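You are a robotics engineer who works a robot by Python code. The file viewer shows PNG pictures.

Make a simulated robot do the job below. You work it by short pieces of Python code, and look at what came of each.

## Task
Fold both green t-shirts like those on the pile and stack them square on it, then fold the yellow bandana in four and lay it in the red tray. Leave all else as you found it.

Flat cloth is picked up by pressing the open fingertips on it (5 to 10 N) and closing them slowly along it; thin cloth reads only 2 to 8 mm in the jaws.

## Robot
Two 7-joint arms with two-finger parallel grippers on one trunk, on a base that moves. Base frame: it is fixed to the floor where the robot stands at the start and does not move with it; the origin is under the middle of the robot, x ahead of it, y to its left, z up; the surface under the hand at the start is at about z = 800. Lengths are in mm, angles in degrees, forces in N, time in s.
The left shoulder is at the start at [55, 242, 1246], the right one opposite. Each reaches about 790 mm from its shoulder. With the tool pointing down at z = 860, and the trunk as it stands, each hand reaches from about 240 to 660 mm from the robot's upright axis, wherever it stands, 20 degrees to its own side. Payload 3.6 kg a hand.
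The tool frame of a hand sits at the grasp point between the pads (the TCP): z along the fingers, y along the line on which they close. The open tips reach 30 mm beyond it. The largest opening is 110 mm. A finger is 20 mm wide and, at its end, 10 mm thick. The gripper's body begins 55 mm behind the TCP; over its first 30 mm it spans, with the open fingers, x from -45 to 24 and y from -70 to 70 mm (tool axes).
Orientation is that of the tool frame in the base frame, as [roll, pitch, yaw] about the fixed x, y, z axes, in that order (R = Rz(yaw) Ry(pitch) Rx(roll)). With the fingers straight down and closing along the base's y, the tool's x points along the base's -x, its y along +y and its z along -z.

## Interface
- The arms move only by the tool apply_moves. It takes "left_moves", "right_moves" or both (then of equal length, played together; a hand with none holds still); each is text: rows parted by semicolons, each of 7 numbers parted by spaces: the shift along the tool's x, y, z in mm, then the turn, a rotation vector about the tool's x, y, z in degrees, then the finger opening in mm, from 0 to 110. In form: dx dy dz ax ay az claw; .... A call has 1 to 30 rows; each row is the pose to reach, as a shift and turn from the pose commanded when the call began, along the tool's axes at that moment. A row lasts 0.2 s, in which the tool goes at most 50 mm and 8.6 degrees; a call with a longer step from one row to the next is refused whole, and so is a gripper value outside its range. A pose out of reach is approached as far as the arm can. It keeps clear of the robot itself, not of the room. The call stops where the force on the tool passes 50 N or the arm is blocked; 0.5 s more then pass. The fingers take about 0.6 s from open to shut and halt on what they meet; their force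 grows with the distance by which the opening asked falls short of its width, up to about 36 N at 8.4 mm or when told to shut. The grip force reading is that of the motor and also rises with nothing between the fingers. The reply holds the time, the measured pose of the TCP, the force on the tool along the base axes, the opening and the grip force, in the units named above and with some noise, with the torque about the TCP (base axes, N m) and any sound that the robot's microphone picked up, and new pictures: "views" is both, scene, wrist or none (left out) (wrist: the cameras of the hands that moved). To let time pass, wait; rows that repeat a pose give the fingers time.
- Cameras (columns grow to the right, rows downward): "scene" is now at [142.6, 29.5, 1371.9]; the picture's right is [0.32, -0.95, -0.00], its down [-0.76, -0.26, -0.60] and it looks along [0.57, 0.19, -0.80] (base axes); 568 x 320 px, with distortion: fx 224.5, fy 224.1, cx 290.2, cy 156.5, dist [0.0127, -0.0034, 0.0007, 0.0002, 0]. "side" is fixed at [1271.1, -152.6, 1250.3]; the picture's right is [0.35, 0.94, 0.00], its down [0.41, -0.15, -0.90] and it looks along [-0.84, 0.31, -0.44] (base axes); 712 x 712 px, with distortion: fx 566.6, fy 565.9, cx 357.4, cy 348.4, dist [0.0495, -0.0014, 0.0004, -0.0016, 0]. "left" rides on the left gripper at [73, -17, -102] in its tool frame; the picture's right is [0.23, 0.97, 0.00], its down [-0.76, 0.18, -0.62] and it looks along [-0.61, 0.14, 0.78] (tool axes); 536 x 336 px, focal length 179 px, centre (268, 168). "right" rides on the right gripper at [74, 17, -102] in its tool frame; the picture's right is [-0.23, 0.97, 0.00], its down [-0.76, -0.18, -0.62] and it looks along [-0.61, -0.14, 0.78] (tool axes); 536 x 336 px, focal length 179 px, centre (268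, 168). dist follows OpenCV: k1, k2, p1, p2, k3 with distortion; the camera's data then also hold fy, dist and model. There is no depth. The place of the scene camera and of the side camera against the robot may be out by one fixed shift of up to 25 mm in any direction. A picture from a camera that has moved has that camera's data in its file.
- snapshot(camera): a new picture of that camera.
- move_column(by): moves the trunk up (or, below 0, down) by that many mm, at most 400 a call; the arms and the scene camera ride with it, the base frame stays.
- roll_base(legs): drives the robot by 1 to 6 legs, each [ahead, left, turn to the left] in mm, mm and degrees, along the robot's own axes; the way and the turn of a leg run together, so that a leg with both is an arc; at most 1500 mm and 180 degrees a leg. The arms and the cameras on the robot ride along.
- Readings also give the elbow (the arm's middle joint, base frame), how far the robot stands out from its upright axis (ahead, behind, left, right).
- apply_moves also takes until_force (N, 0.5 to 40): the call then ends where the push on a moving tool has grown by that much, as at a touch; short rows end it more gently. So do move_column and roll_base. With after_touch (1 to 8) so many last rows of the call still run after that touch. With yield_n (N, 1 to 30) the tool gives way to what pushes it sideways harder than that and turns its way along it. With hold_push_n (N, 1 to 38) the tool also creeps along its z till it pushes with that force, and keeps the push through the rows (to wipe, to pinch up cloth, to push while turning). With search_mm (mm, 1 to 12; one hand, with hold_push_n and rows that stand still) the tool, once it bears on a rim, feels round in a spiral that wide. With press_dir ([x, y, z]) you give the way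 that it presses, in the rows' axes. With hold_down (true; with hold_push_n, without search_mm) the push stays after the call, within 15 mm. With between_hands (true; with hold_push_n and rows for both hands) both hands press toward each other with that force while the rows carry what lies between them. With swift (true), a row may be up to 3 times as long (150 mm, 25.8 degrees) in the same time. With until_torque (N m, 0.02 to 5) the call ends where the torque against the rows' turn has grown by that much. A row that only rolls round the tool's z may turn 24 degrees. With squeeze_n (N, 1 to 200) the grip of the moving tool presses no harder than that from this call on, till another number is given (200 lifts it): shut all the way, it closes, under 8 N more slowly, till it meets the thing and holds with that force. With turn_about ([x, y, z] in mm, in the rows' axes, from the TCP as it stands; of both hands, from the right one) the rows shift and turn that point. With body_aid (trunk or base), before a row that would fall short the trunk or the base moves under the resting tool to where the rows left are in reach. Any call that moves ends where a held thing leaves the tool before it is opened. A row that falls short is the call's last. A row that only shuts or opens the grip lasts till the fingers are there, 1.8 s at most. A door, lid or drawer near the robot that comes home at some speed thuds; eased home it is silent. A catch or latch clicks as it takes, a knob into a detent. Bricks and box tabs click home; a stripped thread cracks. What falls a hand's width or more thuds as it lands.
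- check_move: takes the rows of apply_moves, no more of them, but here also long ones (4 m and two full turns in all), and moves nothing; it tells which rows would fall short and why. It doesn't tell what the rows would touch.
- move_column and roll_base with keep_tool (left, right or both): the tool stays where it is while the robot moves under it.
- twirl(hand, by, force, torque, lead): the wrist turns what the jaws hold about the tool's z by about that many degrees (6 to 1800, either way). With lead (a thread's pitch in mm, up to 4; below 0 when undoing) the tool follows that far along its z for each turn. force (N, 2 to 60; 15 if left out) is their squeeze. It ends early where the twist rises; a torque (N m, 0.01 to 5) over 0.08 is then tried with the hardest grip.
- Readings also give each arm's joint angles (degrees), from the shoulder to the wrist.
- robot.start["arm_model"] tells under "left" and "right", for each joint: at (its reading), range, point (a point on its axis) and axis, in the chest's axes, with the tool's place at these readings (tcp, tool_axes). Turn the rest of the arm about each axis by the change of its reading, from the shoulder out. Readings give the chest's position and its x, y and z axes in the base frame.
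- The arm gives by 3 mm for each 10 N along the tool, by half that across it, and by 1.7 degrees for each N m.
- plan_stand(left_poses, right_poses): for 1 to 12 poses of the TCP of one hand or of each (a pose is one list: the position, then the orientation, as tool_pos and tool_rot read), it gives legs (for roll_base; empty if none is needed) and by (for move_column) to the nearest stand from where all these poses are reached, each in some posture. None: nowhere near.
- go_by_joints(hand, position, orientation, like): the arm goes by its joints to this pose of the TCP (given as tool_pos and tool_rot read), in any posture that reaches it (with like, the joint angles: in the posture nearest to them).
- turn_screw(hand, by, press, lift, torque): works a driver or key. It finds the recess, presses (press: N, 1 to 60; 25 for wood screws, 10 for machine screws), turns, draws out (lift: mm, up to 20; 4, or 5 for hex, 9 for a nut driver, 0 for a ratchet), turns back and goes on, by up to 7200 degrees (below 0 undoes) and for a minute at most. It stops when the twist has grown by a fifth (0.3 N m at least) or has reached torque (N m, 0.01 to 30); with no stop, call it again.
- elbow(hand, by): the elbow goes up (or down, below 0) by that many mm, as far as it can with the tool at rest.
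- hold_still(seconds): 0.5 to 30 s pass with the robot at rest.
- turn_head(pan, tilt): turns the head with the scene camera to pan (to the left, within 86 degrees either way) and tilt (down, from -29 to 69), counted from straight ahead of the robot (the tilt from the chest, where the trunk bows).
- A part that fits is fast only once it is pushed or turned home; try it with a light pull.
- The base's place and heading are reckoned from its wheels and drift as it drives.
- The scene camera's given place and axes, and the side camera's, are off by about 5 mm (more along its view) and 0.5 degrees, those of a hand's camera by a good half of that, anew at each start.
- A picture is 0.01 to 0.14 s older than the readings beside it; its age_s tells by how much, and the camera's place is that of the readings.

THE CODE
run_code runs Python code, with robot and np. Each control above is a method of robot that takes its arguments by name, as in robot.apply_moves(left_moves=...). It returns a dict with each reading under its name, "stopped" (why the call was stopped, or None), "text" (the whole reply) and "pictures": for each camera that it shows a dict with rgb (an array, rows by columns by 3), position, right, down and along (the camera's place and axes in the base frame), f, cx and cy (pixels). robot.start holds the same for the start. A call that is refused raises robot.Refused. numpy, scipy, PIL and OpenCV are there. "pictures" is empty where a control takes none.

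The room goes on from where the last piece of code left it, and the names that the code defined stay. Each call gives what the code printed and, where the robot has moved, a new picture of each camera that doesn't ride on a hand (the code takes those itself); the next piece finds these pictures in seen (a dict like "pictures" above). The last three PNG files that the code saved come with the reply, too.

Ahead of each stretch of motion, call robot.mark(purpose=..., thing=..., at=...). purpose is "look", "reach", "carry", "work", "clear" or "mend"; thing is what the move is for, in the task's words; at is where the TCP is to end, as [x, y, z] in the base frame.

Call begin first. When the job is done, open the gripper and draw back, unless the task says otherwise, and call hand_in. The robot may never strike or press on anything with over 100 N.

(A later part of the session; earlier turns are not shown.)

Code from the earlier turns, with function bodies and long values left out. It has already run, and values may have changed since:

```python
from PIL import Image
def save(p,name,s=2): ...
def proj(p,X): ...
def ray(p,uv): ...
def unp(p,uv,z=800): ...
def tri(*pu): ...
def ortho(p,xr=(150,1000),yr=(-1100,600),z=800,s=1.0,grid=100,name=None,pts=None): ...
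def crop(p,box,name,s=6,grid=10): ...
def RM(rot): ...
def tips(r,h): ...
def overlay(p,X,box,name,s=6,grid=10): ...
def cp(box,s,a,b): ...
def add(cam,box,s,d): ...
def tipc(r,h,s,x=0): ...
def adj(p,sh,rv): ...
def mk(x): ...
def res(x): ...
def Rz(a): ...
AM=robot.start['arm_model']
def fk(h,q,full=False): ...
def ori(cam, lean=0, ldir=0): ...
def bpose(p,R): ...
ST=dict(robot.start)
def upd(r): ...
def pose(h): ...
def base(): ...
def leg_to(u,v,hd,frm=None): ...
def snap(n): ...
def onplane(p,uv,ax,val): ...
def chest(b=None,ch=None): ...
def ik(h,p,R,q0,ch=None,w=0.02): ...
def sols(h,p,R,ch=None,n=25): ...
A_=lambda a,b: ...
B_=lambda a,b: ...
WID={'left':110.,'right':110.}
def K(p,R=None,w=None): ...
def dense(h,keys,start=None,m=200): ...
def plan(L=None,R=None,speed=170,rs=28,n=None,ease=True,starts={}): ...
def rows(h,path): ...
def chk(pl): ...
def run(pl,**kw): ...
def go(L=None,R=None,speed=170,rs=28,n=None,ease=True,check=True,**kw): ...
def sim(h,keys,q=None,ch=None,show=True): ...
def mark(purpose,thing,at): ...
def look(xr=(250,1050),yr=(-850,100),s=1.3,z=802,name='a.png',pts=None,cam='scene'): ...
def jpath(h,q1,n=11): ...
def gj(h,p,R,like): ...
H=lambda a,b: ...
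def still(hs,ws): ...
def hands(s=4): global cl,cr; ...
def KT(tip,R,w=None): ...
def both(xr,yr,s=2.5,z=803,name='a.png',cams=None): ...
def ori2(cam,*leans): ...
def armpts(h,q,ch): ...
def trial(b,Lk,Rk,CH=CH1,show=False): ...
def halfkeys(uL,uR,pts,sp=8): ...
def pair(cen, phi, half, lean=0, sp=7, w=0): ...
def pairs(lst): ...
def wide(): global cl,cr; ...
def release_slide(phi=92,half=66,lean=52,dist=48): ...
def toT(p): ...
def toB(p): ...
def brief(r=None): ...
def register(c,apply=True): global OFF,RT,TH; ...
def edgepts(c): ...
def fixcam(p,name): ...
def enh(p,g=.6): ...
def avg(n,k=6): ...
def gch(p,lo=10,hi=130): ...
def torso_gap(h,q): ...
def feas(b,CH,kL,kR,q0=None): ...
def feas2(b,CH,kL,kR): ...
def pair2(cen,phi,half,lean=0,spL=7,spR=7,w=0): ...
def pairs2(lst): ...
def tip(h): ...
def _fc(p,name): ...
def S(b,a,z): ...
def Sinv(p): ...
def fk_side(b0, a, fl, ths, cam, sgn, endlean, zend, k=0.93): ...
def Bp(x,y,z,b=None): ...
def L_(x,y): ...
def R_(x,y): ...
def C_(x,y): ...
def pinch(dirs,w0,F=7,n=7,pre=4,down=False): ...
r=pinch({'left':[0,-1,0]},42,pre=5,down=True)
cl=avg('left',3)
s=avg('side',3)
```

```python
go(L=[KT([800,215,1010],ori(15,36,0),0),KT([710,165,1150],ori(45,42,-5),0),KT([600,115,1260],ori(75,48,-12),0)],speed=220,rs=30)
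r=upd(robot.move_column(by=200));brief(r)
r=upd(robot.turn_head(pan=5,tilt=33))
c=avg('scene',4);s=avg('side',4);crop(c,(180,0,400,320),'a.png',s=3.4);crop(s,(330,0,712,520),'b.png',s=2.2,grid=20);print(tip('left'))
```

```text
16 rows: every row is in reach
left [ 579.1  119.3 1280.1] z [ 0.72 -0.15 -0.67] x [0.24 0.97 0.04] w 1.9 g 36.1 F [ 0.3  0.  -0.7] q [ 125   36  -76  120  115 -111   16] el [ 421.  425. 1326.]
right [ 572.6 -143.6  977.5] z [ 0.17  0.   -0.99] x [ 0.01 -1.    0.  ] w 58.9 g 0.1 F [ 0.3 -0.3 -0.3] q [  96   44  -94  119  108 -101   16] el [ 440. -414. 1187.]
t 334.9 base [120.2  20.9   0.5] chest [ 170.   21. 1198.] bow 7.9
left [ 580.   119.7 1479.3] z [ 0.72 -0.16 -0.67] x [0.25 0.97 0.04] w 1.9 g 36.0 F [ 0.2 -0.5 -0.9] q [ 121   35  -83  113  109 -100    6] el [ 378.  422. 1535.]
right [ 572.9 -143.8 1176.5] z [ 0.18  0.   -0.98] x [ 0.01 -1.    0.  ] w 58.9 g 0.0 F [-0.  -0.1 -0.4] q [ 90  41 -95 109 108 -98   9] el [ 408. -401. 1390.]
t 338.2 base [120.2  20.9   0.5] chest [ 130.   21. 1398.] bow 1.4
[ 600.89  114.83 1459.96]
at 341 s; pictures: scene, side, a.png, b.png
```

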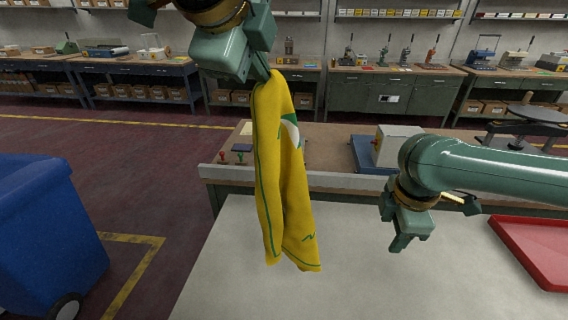

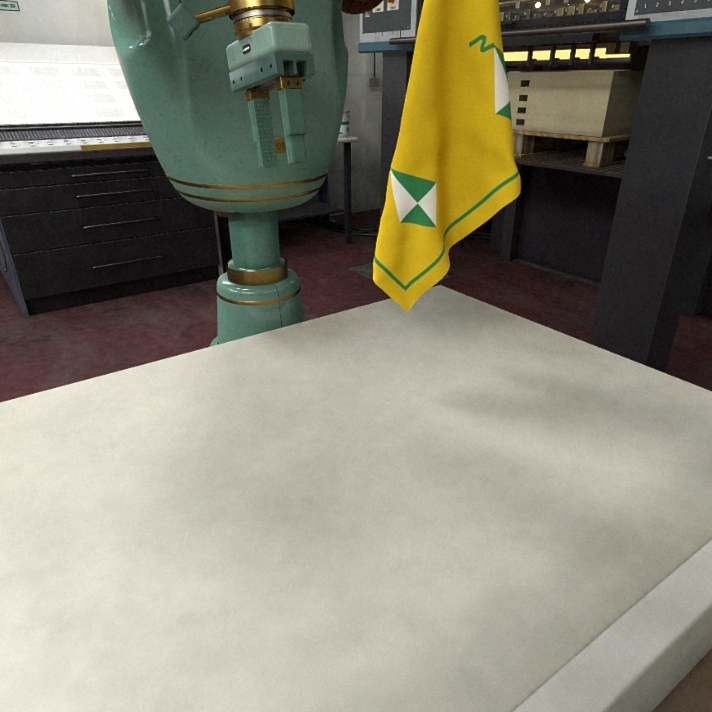

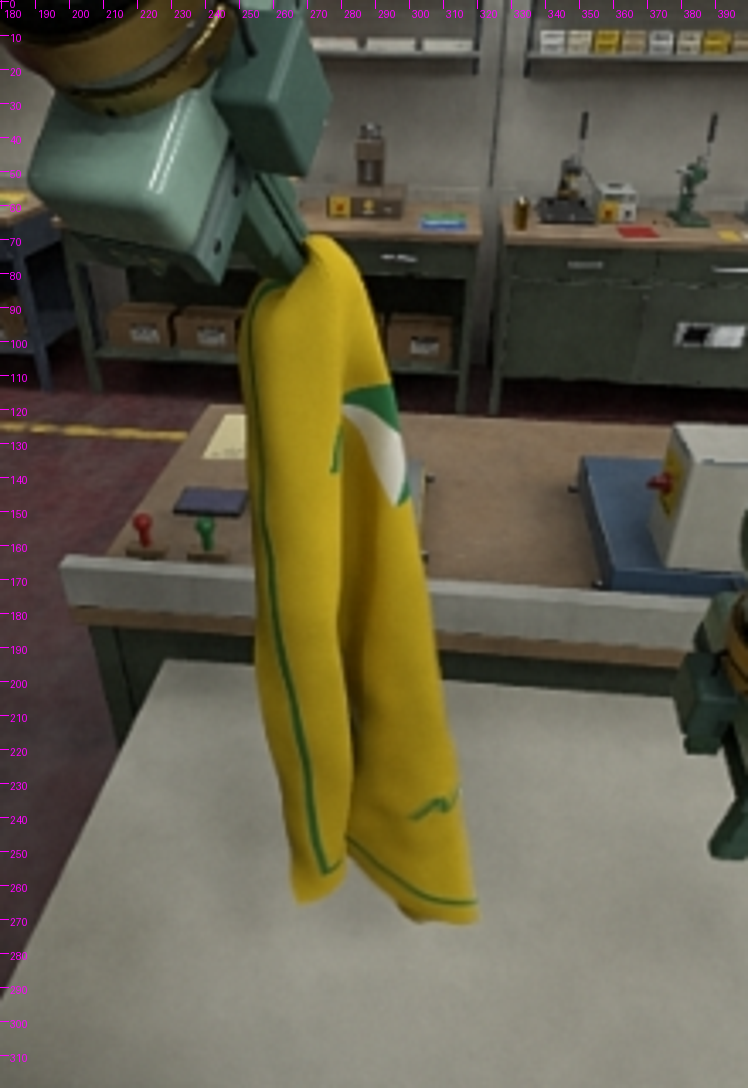

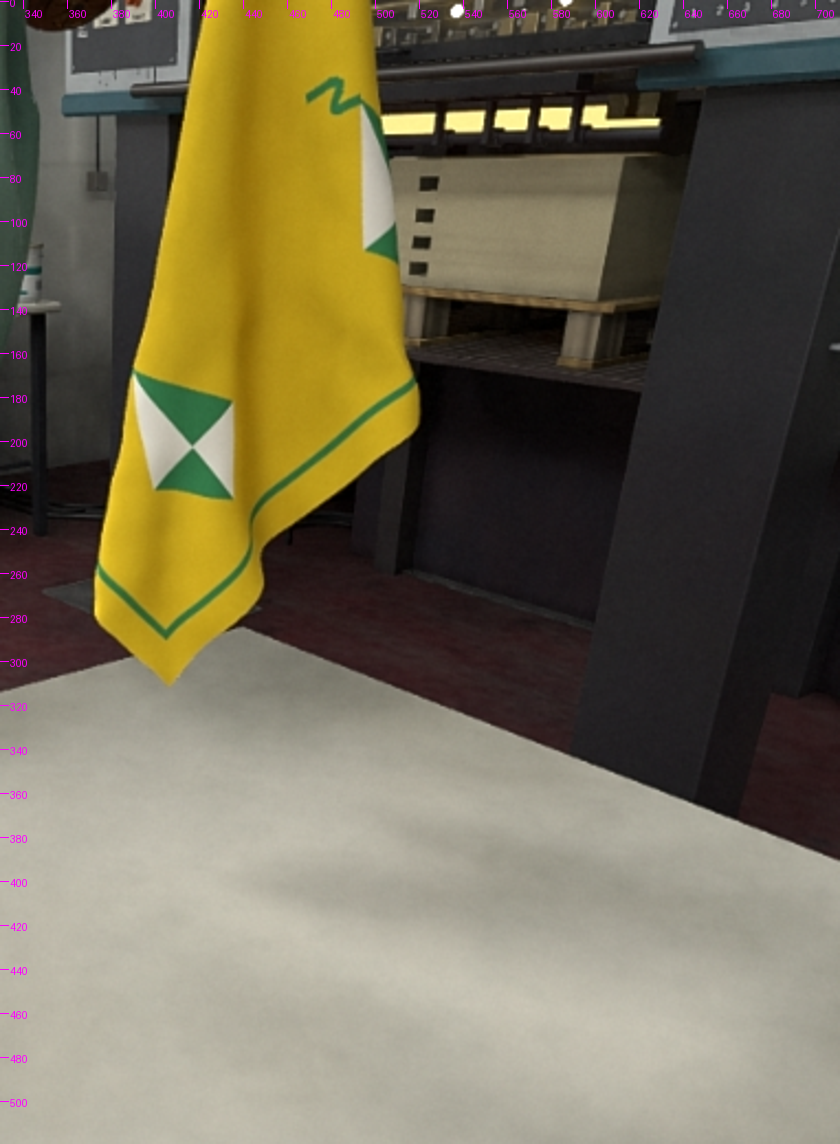

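```python
cl=avg('left',4);cr=avg('right',4)
Image.fromarray(cl['rgb']).resize((1340,840),Image.BICUBIC).save('a.png');Image.fromarray(cr['rgb']).resize((1340,840),Image.BICUBIC).save('b.png')
print('lowest',tri((s,(405.5,310)),(c,(302,271))))
```

```text
lowest (array([599.3,  34.1, 931.6]), array([2.5, 2.5]))
at 341 s; pictures: a.png, b.png
```

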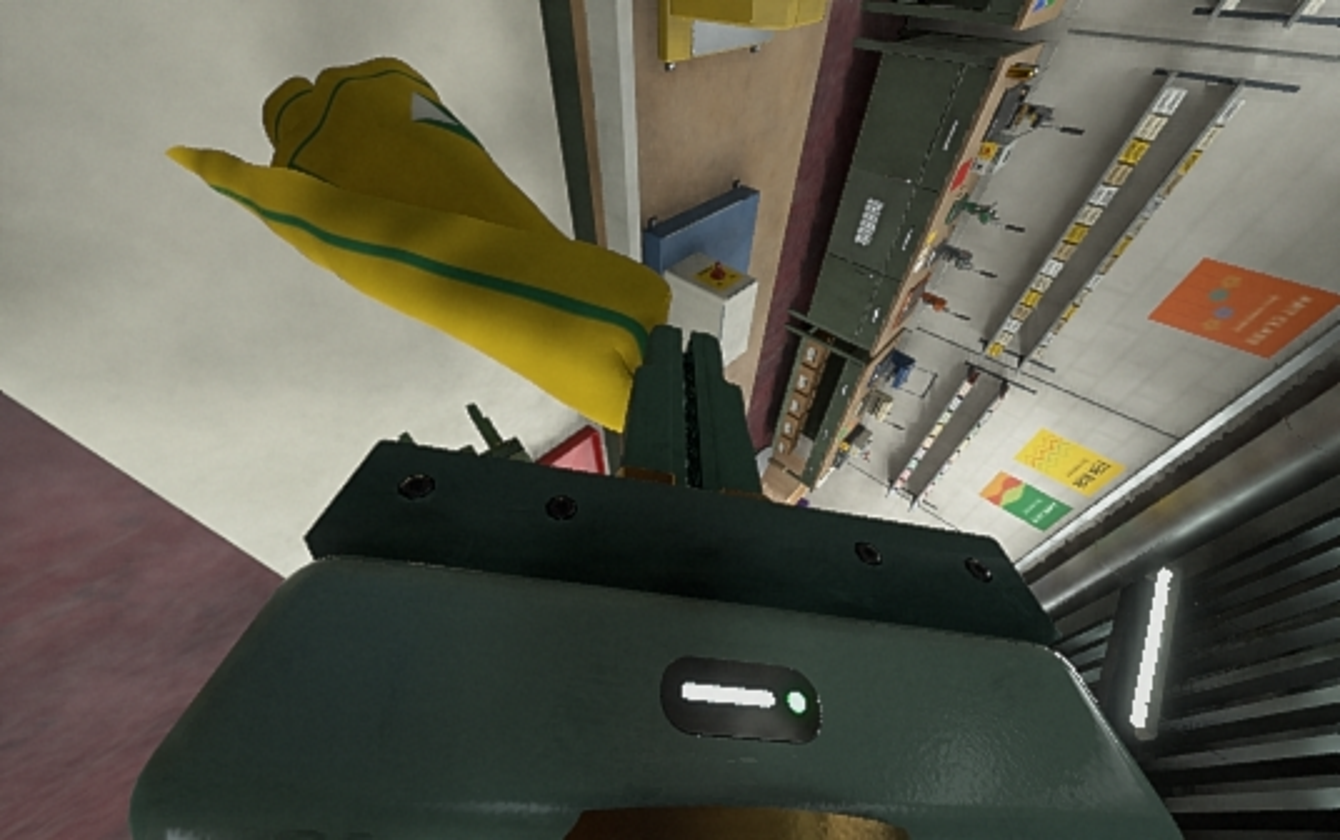

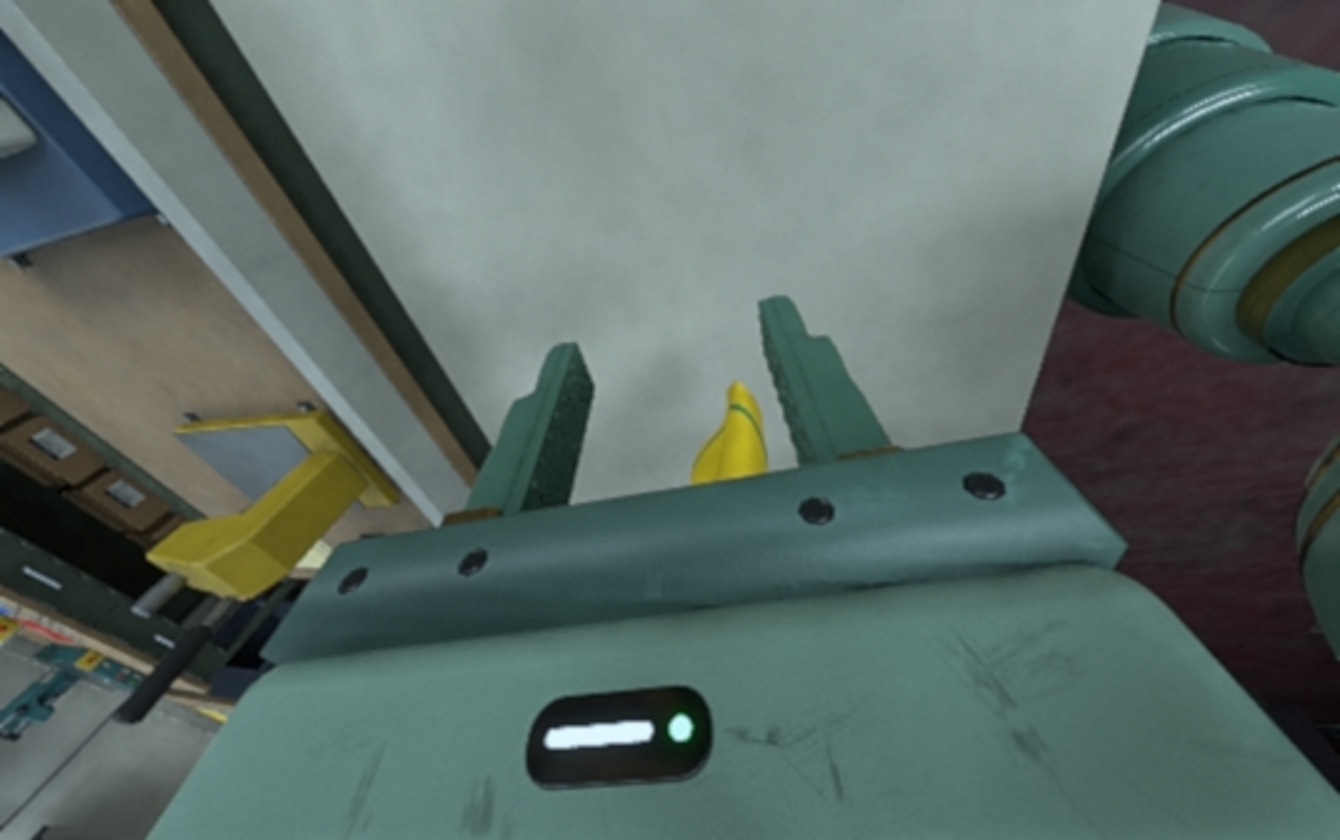

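```python
crop(c,(250,200,330,285),'a.png',s=11,grid=5);crop(cl,(55,15,185,125),'b.png',s=8,grid=10)
print('corner',tri((cl,(65.5,60.7)),(c,(267.3,265.7))))
print('stripe corner',tri((cl,(84.7,75.1)),(c,(275.4,256.3))))
print('lowest',tri((s,(405.5,310)),(cr,(294.5,151.5))))
# points along the stripe/edge by epipolar matching
for q in [(105,85),(130,95),(160,104),(200,114)]:
    o=[]
    for z in (1100,1150,1200,1250,1300,1350):
        P=onplane(cl,q,2,z);o.append((z,P[:2].round().tolist(),proj(c,P[None])[0].round(1).tolist()))
    print(q,o)
```

```text
corner (array([ 522.9,  109.9, 1075.7]), array([3., 3.]))
stripe corner (array([ 532.3,   92.2, 1099.4]), array([3.8, 3.8]))
lowest (array([593.5,  30.2, 926.3]), array([5.5, 5.5]))
(105, 85) [(1100, [552.0, 68.0], [289.1, 248.1]), (1150, [548.0, 84.0], [281.4, 234.5]), (1200, [543.0, 100.0], [272.6, 219.1]), (1250, [538.0, 116.0], [262.5, 201.5]), (1300, [534.0, 132.0], [250.9, 181.1]), (1350, [529.0, 148.0], [237.3, 157.4])]
(130, 95) [(1100, [580.0, 40.0], [302.2, 238.4]), (1150, [573.0, 60.0], [294.0, 225.9]), (1200, [565.0, 79.0], [284.7, 211.6]), (1250, [557.0, 98.0], [274.0, 195.2]), (1300, [549.0, 117.0], [261.5, 176.2]), (1350, [542.0, 136.0], [246.8, 153.7])]
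(160, 104) [(1100, [626.0, 5.0], [317.6, 224.1]), (1150, [613.0, 28.0], [309.1, 213.1]), (1200, [600.0, 52.0], [299.3, 200.5]), (1250, [587.0, 75.0], [288.0, 185.8]), (1300, [574.0, 98.0], [274.8, 168.6]), (1350, [561.0, 121.0], [258.8, 148.1])]
(200, 114) [(1100, [712.0, -55.0], [339.4, 201.4]), (1150, [690.0, -25.0], [330.8, 192.6]), (1200, [667.0, 5.0], [320.7, 182.3]), (1250, [644.0, 35.0], [308.9, 170.3]), (1300, [621.0, 65.0], [294.7, 155.9]), (1350, [598.0, 95.0], [277.6, 138.4])]
at 341 s; pictures: a.png, b.png
```

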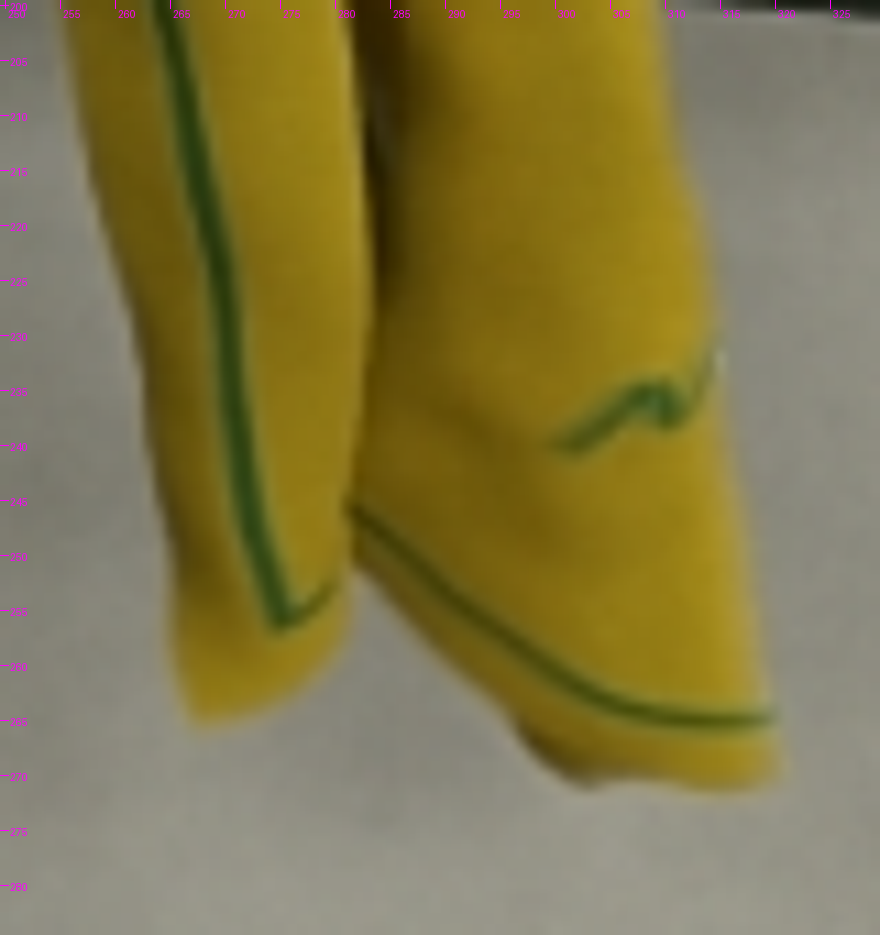

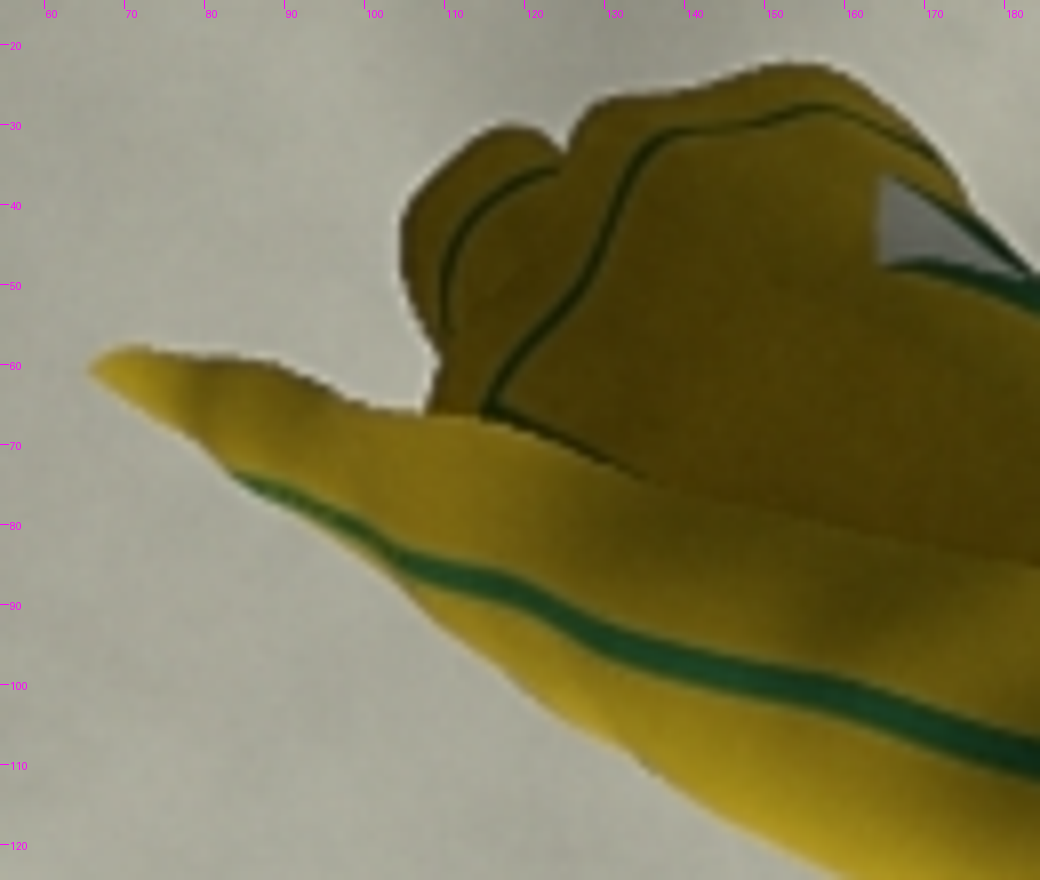

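```python
print(AM['right']['range'])
RL=pose('left')[1]
for tw,tp in ((30,[690,70,1460]),(45,[680,90,1440]),(60,[650,110,1400])):
    k=KT(tp,Rz(tw)@RL,0);q=sim('left',[k]);print('  gap',round(torso_gap('left',q)))
for hd,ln in ((-15,65),(0,65),(-15,50),(10,70)):
    ks=[KT([560,-60,1120],ori(-140,35,hd),50),KT([560,30,1095],ori(-180+hd,ln,hd),50),KT([640,15,1090],ori(-180+hd,ln,hd),50)]
    print(hd,ln);q=sim('right',ks[:2]);print('  gap',round(torso_gap('right',q)));q=sim('right',ks[2:],q)
```

```text
[[-66.0, 170.0], [-23.0, 147.0], [-147.0, 147.0], [2.0, 144.0], [-164.0, 164.0], [-164.0, 164.0], [-172.0, 172.0]]
left [ 669.   63. 1480.] [ 124    8  -96   78  111 -112   27] err 0.0 0.0 el [ 411.  278. 1565.]
  gap 132
left [ 661.   78. 1460.] [ 128    3 -105   75  120 -117   43] err 0.0 0.0 el [ 403.  255. 1577.]
  gap 118
left [ 635.   94. 1420.] [ 132   -1 -118   78  133 -118   60] err 0.0 0.0 el [ 391.  233. 1591.]
  gap 96
-15 65
right [ 543.  -56. 1145.] [  85   23 -103  118   84 -115   98] err 0.0 0.0 el [ 450. -311. 1359.]
right [ 534.   37. 1108.] [  50    3  -92  101   43 -147  156] err 0.0 0.0 el [ 386. -207. 1190.]
  gap 21
right [ 614.   22. 1103.] [  61    5  -97   90   40 -124  147] err 0.0 0.0 el [ 421. -216. 1238.]
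0 65
right [ 543.  -60. 1145.] [  76   30  -94  123   73 -110   90] err 0.0 0.0 el [ 427. -349. 1319.]
right [ 533.   30. 1108.] [  53   13  -96  111   29 -125  138] err 0.0 0.0 el [ 393. -257. 1202.]
  gap 11
right [ 613.   15. 1103.] [  62   14  -98  100   27 -105  132] err 0.0 0.0 el [ 420. -267. 1243.]
-15 50
right [ 543.  -56. 1145.] [  85   23 -103  118   84 -115   98] err 0.0 0.0 el [ 450. -311. 1359.]
right [ 538.   36. 1114.] [  70    4 -101  104   74 -137  167] err 0.0 0.0 el [ 442. -209. 1280.]
  gap 49
right [ 618.   21. 1109.] [  75    6 -102   92   63 -114  147] err 0.0 0.0 el [ 450. -221. 1302.]
10 70
right [ 543.  -63. 1145.] [  72   34  -89  125   68 -103   84] err 0.0 0.0 el [ 411. -370. 1306.]
right [ 532.   25. 1105.] [  52   19  -98  115   12 -108  127] err 0.0 0.0 el [ 385. -292. 1201.]
  gap 7
right [ 612.   10. 1100.] [ 60  20 -99 103  11 -91 124] err 0.0 0.0 el [ 410. -300. 1238.]
at 341 s; pictures: none, as the robot has not moved
```

```python
mark('reach','yellow bandana: second corner',[650,10,1105])
go(L=[KT([695,85,1455],Rz(28)@RL,0),KT([725,60,1450],Rz(40)@RL,0)],R=[KT([545,-90,1135],ori(-150,38,-5),50),KT([580,0,1100],ori(-185,60,-5),50)],speed=150,rs=35)
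upd(robot.hold_still(seconds=1.0))
c=avg('scene',3);cl=avg('left',3);cr=avg('right',3);s=avg('side',3)
crop(c,(230,20,400,280),'a.png',s=4);wide();crop(s,(330,0,712,420),'b.png',s=2.4,grid=20)
```

```text
18 rows: every row is in reach
left [ 705.6   50.  1469.6] z [ 0.66  0.35 -0.67] x [-0.43  0.9   0.04] w 1.9 g 36.1 F [ 0.2 -0.2 -0.8] q [ 121   -3  -99   58  110 -114   28] el [ 417.  219. 1549.]
right [ 554.     2.3 1115.5] z [ 0.86 -0.08 -0.51] x [-0.5   0.04 -0.86] w 50.0 g 0.0 F [-0.6 -1.   1.5] q [  69   14 -105  112   51 -127  153] el [ 435. -263. 1272.]
t 344.6 base [120.2  20.9   0.5] chest [ 130.   21. 1399.] bow 1.4
at 346 s; pictures: scene, side, a.png, h.png, b.png
```

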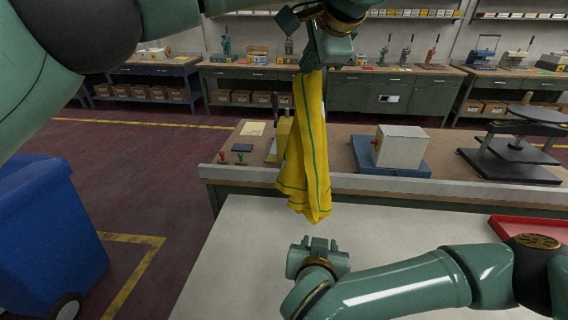

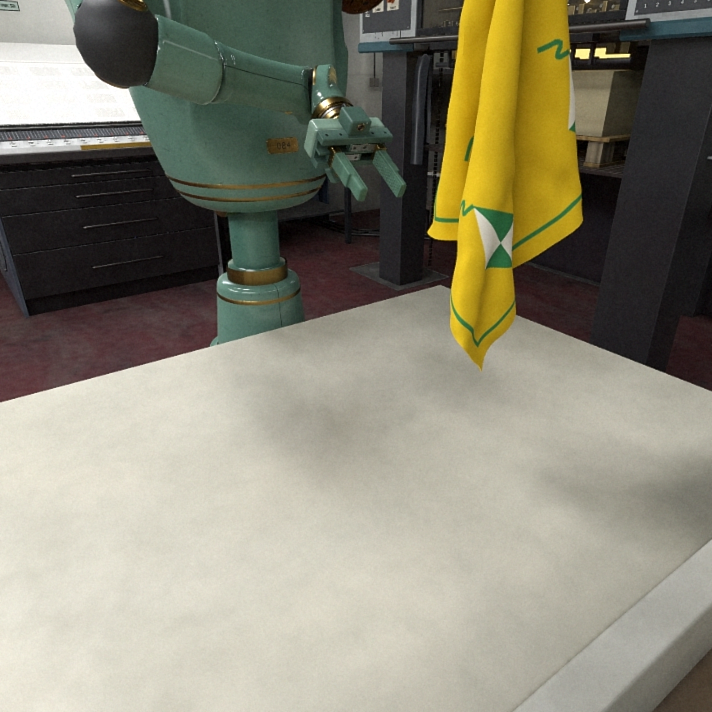

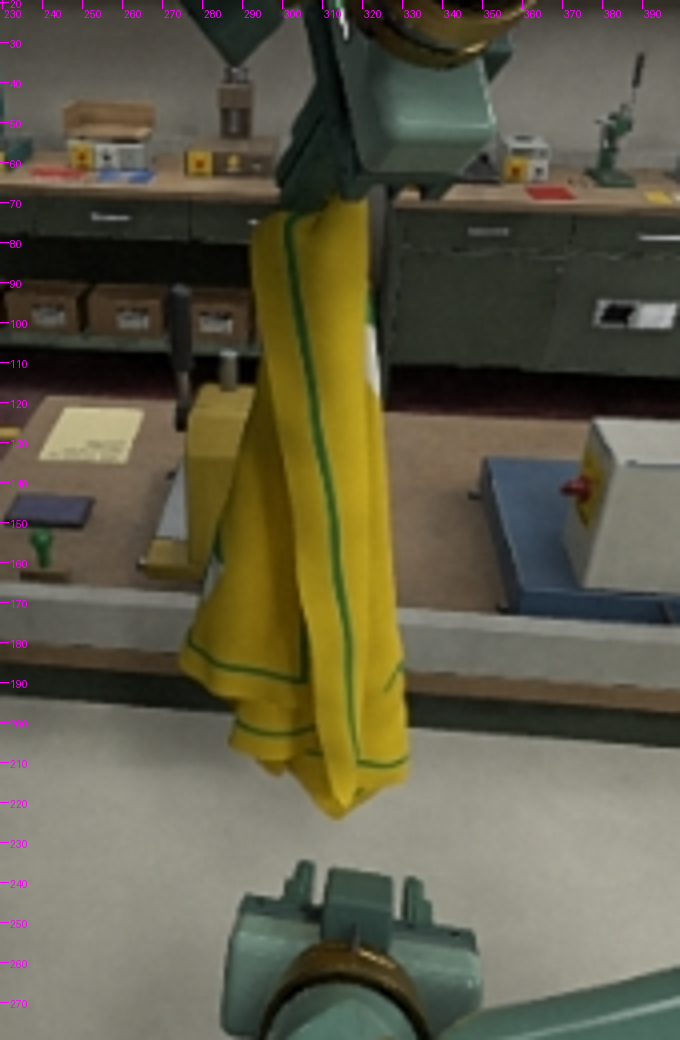

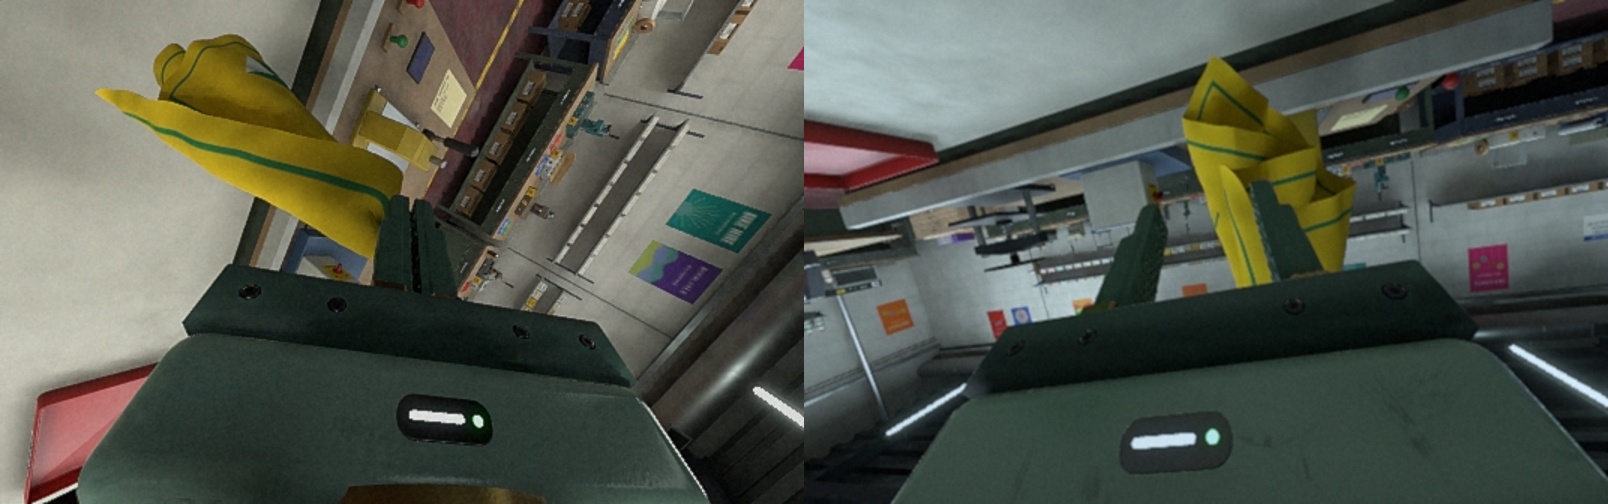

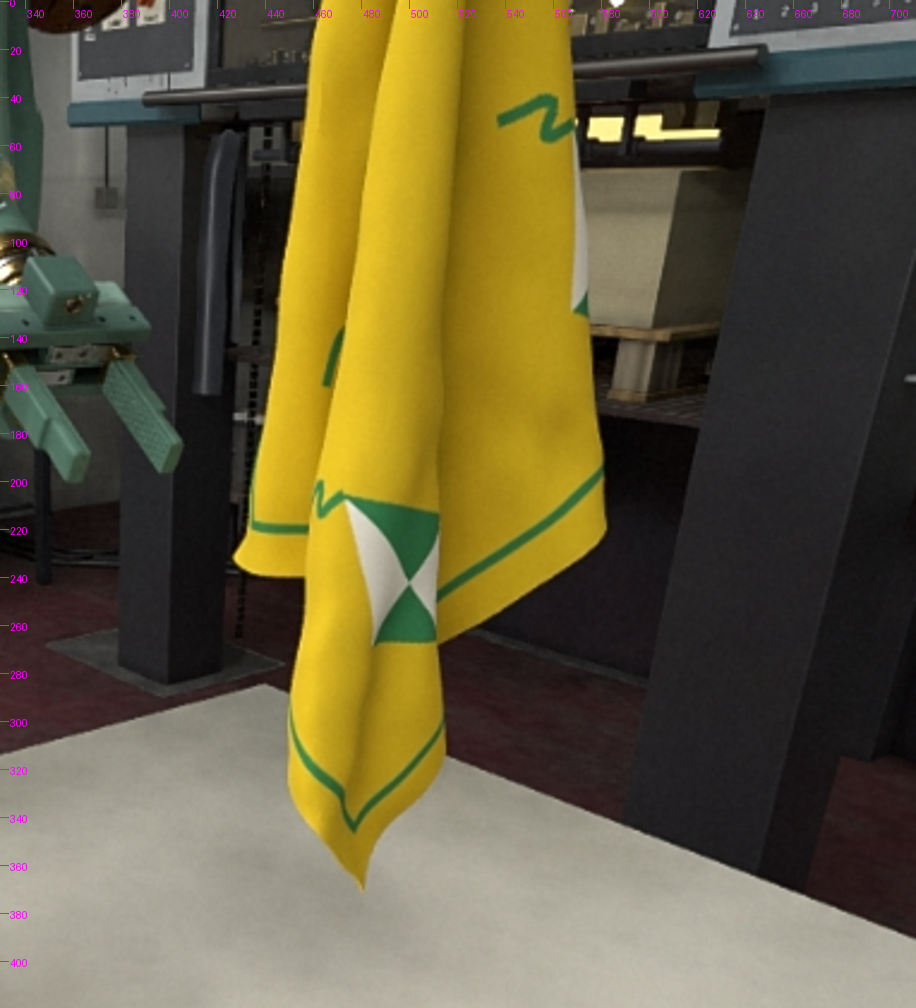

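```python
crop(cr,(240,60,340,200),'a.png',s=7);crop(c,(295,170,340,230),'b.png',s=14,grid=5)
Pc=tri((cl,(63.3,60.3)),(c,(315.3,221)),(s,(426.5,233)),(cr,(279,110.5)));print('corner',Pc)
print('stripe corner',tri((cl,(83,75)),(c,(319,210.3)),(s,(435,218))))
print(tri((s,(426.5,233)),(cr,(279,110.5))),tri((s,(426.5,233)),(c,(315.3,221))))
print('fingertips in side',proj(s,np.array([tip('right')+pose('right')[1][:,1]*k for k in(30,-30)])).round(1))
```

```text
corner (array([ 667.9,    4.5, 1063.9]), array([1.9, 4.2, 3. , 2.5]))
stripe corner (array([ 687.9,   -2.4, 1085.8]), array([2.3, 2.7, 2.2]))
(array([ 667.7,    1.7, 1064.2]), array([1.1, 1.1])) (array([ 665.5,    6.6, 1063.3]), array([2.9, 2.9]))
fingertips in side [[401.4 189.8]
 [363.2 193.8]]
at 346 s; pictures: a.png, b.png
```

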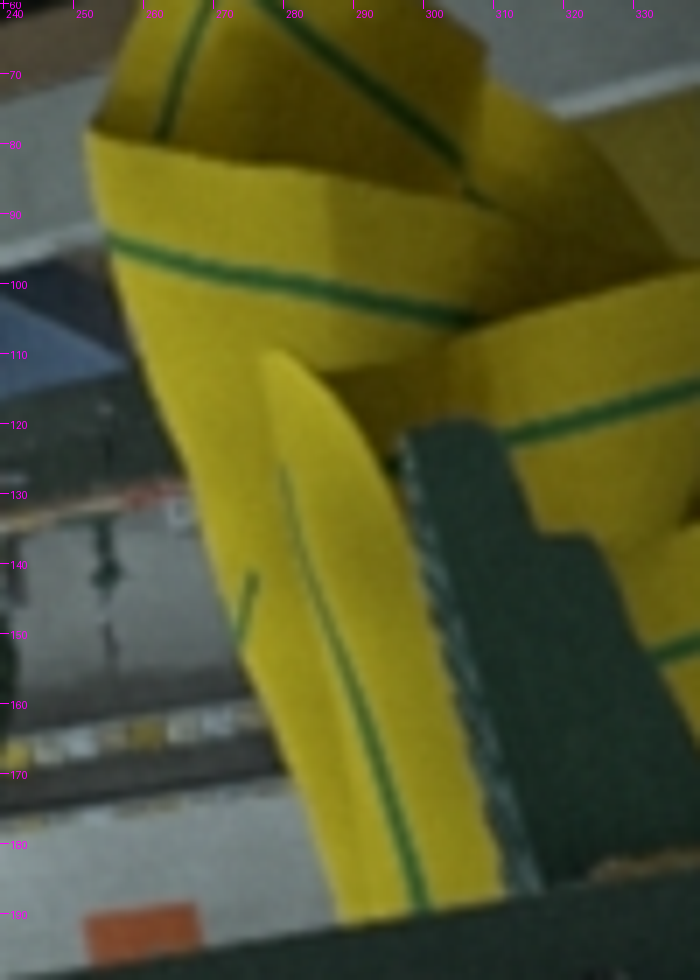

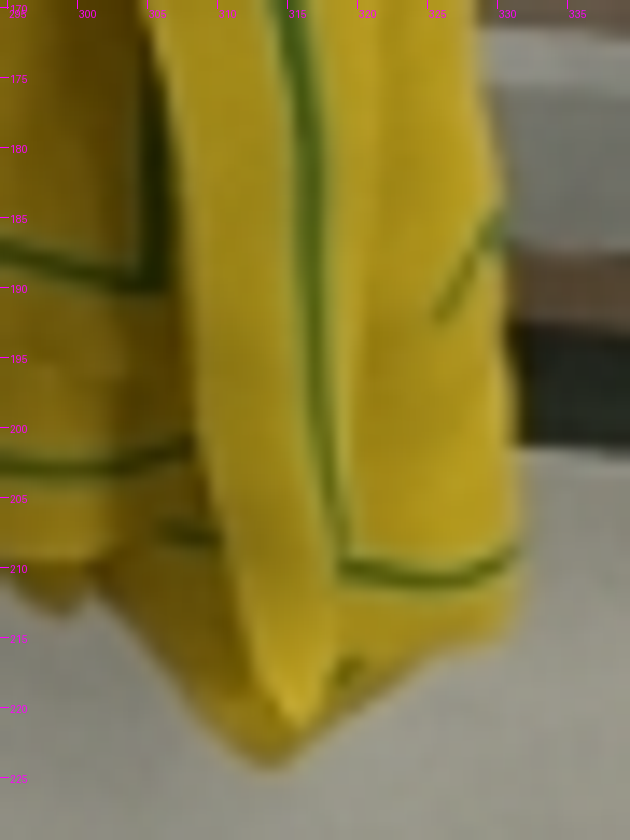

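```python
RR=ori(-185,65,-5)
go(R=[KT([650,9,1098],RR,50),KT([697,5,1084],RR,50)],speed=110)
cr=avg('right',2);s=avg('side',2);c=avg('scene',2)
crop(cr,(200,60,350,200),'a.png',s=6);crop(s,(360,130,540,300),'b.png',s=5);crop(c,(280,170,360,260),'c.png',s=9)
```

```text
7 rows: every row is in reach
left [ 705.6   49.9 1469.5] z [ 0.66  0.34 -0.67] x [-0.43  0.9   0.04] w 1.9 g 35.6 F [ 0.9 -0.3 -0.9] q [ 121   -3  -99   58  111 -114   28] el [ 417.  219. 1548.]
right [ 671.1    7.5 1096.8] z [ 0.9  -0.08 -0.42] x [-0.42  0.04 -0.91] w 50.0 g 0.0 F [-0.9 -1.1  2. ] q [  76    8 -112   86   37  -97  142] el [ 451. -234. 1303.]
t 348.0 base [120.2  20.9   0.5] chest [ 130.   21. 1398.] bow 1.4
at 348 s; pictures: scene, side, a.png, b.png, c.png
```

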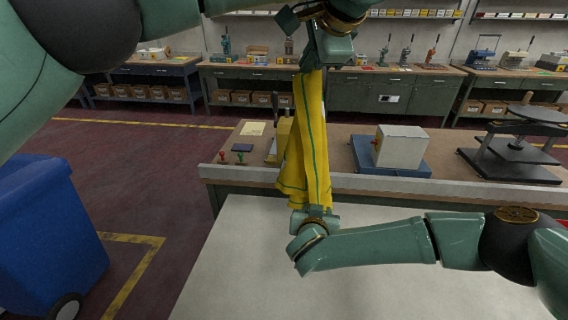

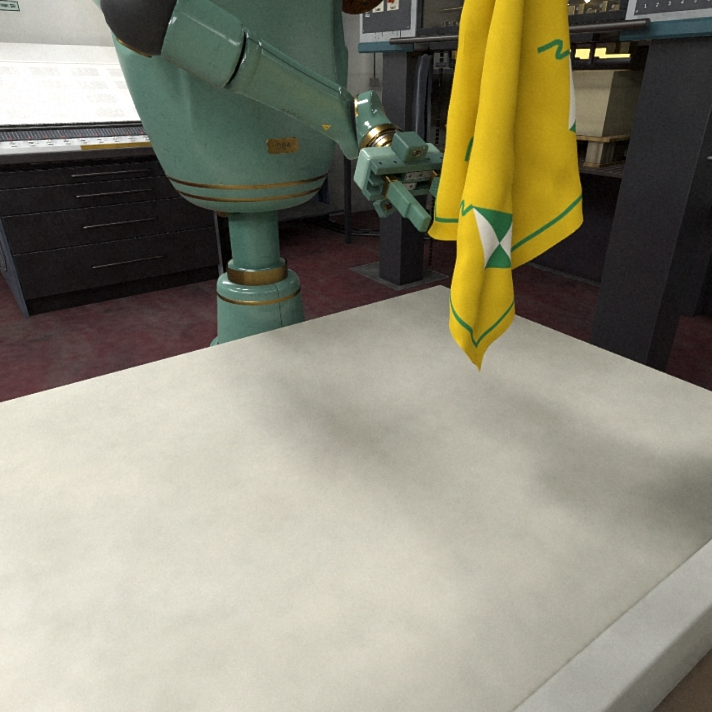

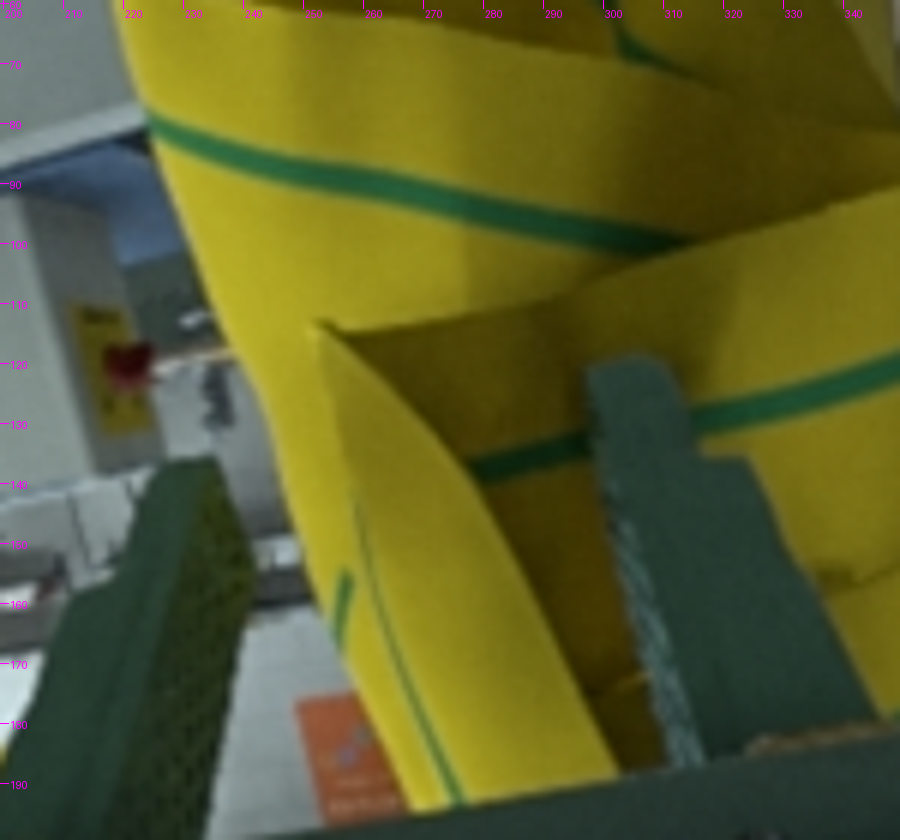

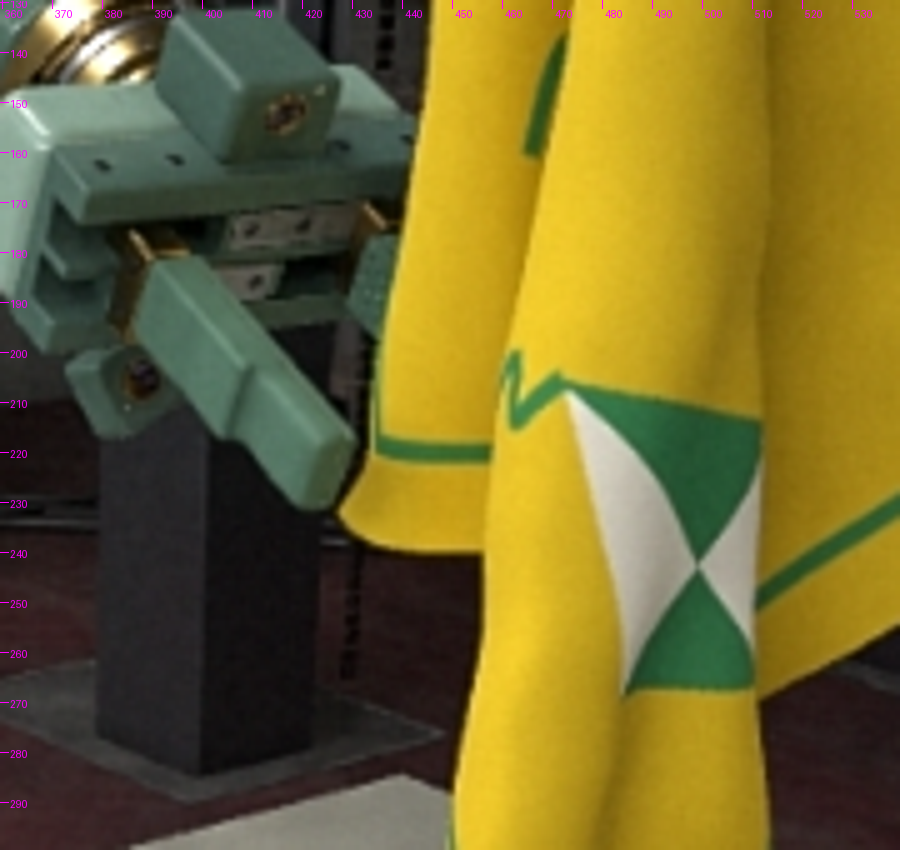

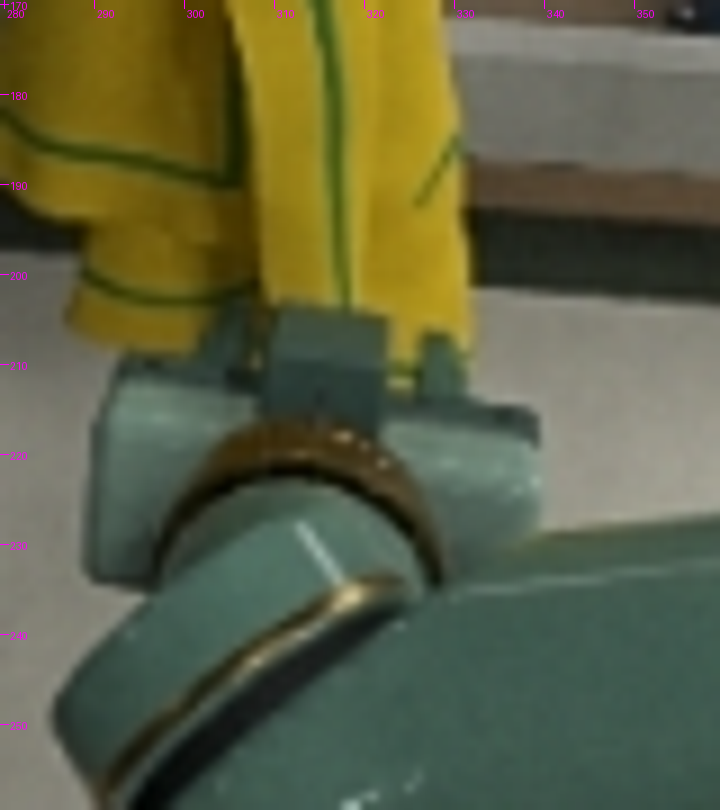

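```python
p,R=pose('right')
run({'right':[(p+[0,-1,0],R,34),(p+[0,-2,0],R,20),(p+[0,-3,0],R,8),(p+[0,-3,0],R,0),(p+[0,-3,0],R,0)]})
cr=avg('right',2);s=avg('side',2)
crop(cr,(200,60,350,200),'a.png',s=6);crop(s,(360,130,540,300),'b.png',s=5)
for h in('left','right'): print(h,ST[h+'_width'],ST[h+'_grip_force'],tip(h))
print(np.linalg.norm(tip('left')-tip('right')))
```

```text
left [ 705.4   49.8 1469.6] z [ 0.66  0.34 -0.67] x [-0.43  0.9   0.04] w 1.9 g 36.3 F [ 0.7 -0.2 -0.8] q [ 121   -3  -99   58  111 -114   28] el [ 417.  219. 1548.]
right [ 670.4    4.7 1096.7] z [ 0.9  -0.08 -0.42] x [-0.42  0.05 -0.91] w 1.9 g 24.4 F [-0.8 -1.2  1.5] q [  76    8 -112   87   37  -97  142] el [ 450. -236. 1303.]
t 349.4 base [120.2  20.9   0.5] chest [ 130.   21. 1398.] bow 1.4
left 1.9 36.3 [ 725.18   60.15 1449.5 ]
right 1.9 24.4 [ 697.49    2.23 1084.02]
371.076334005568
at 351 s; pictures: scene, side, a.png, b.png
```

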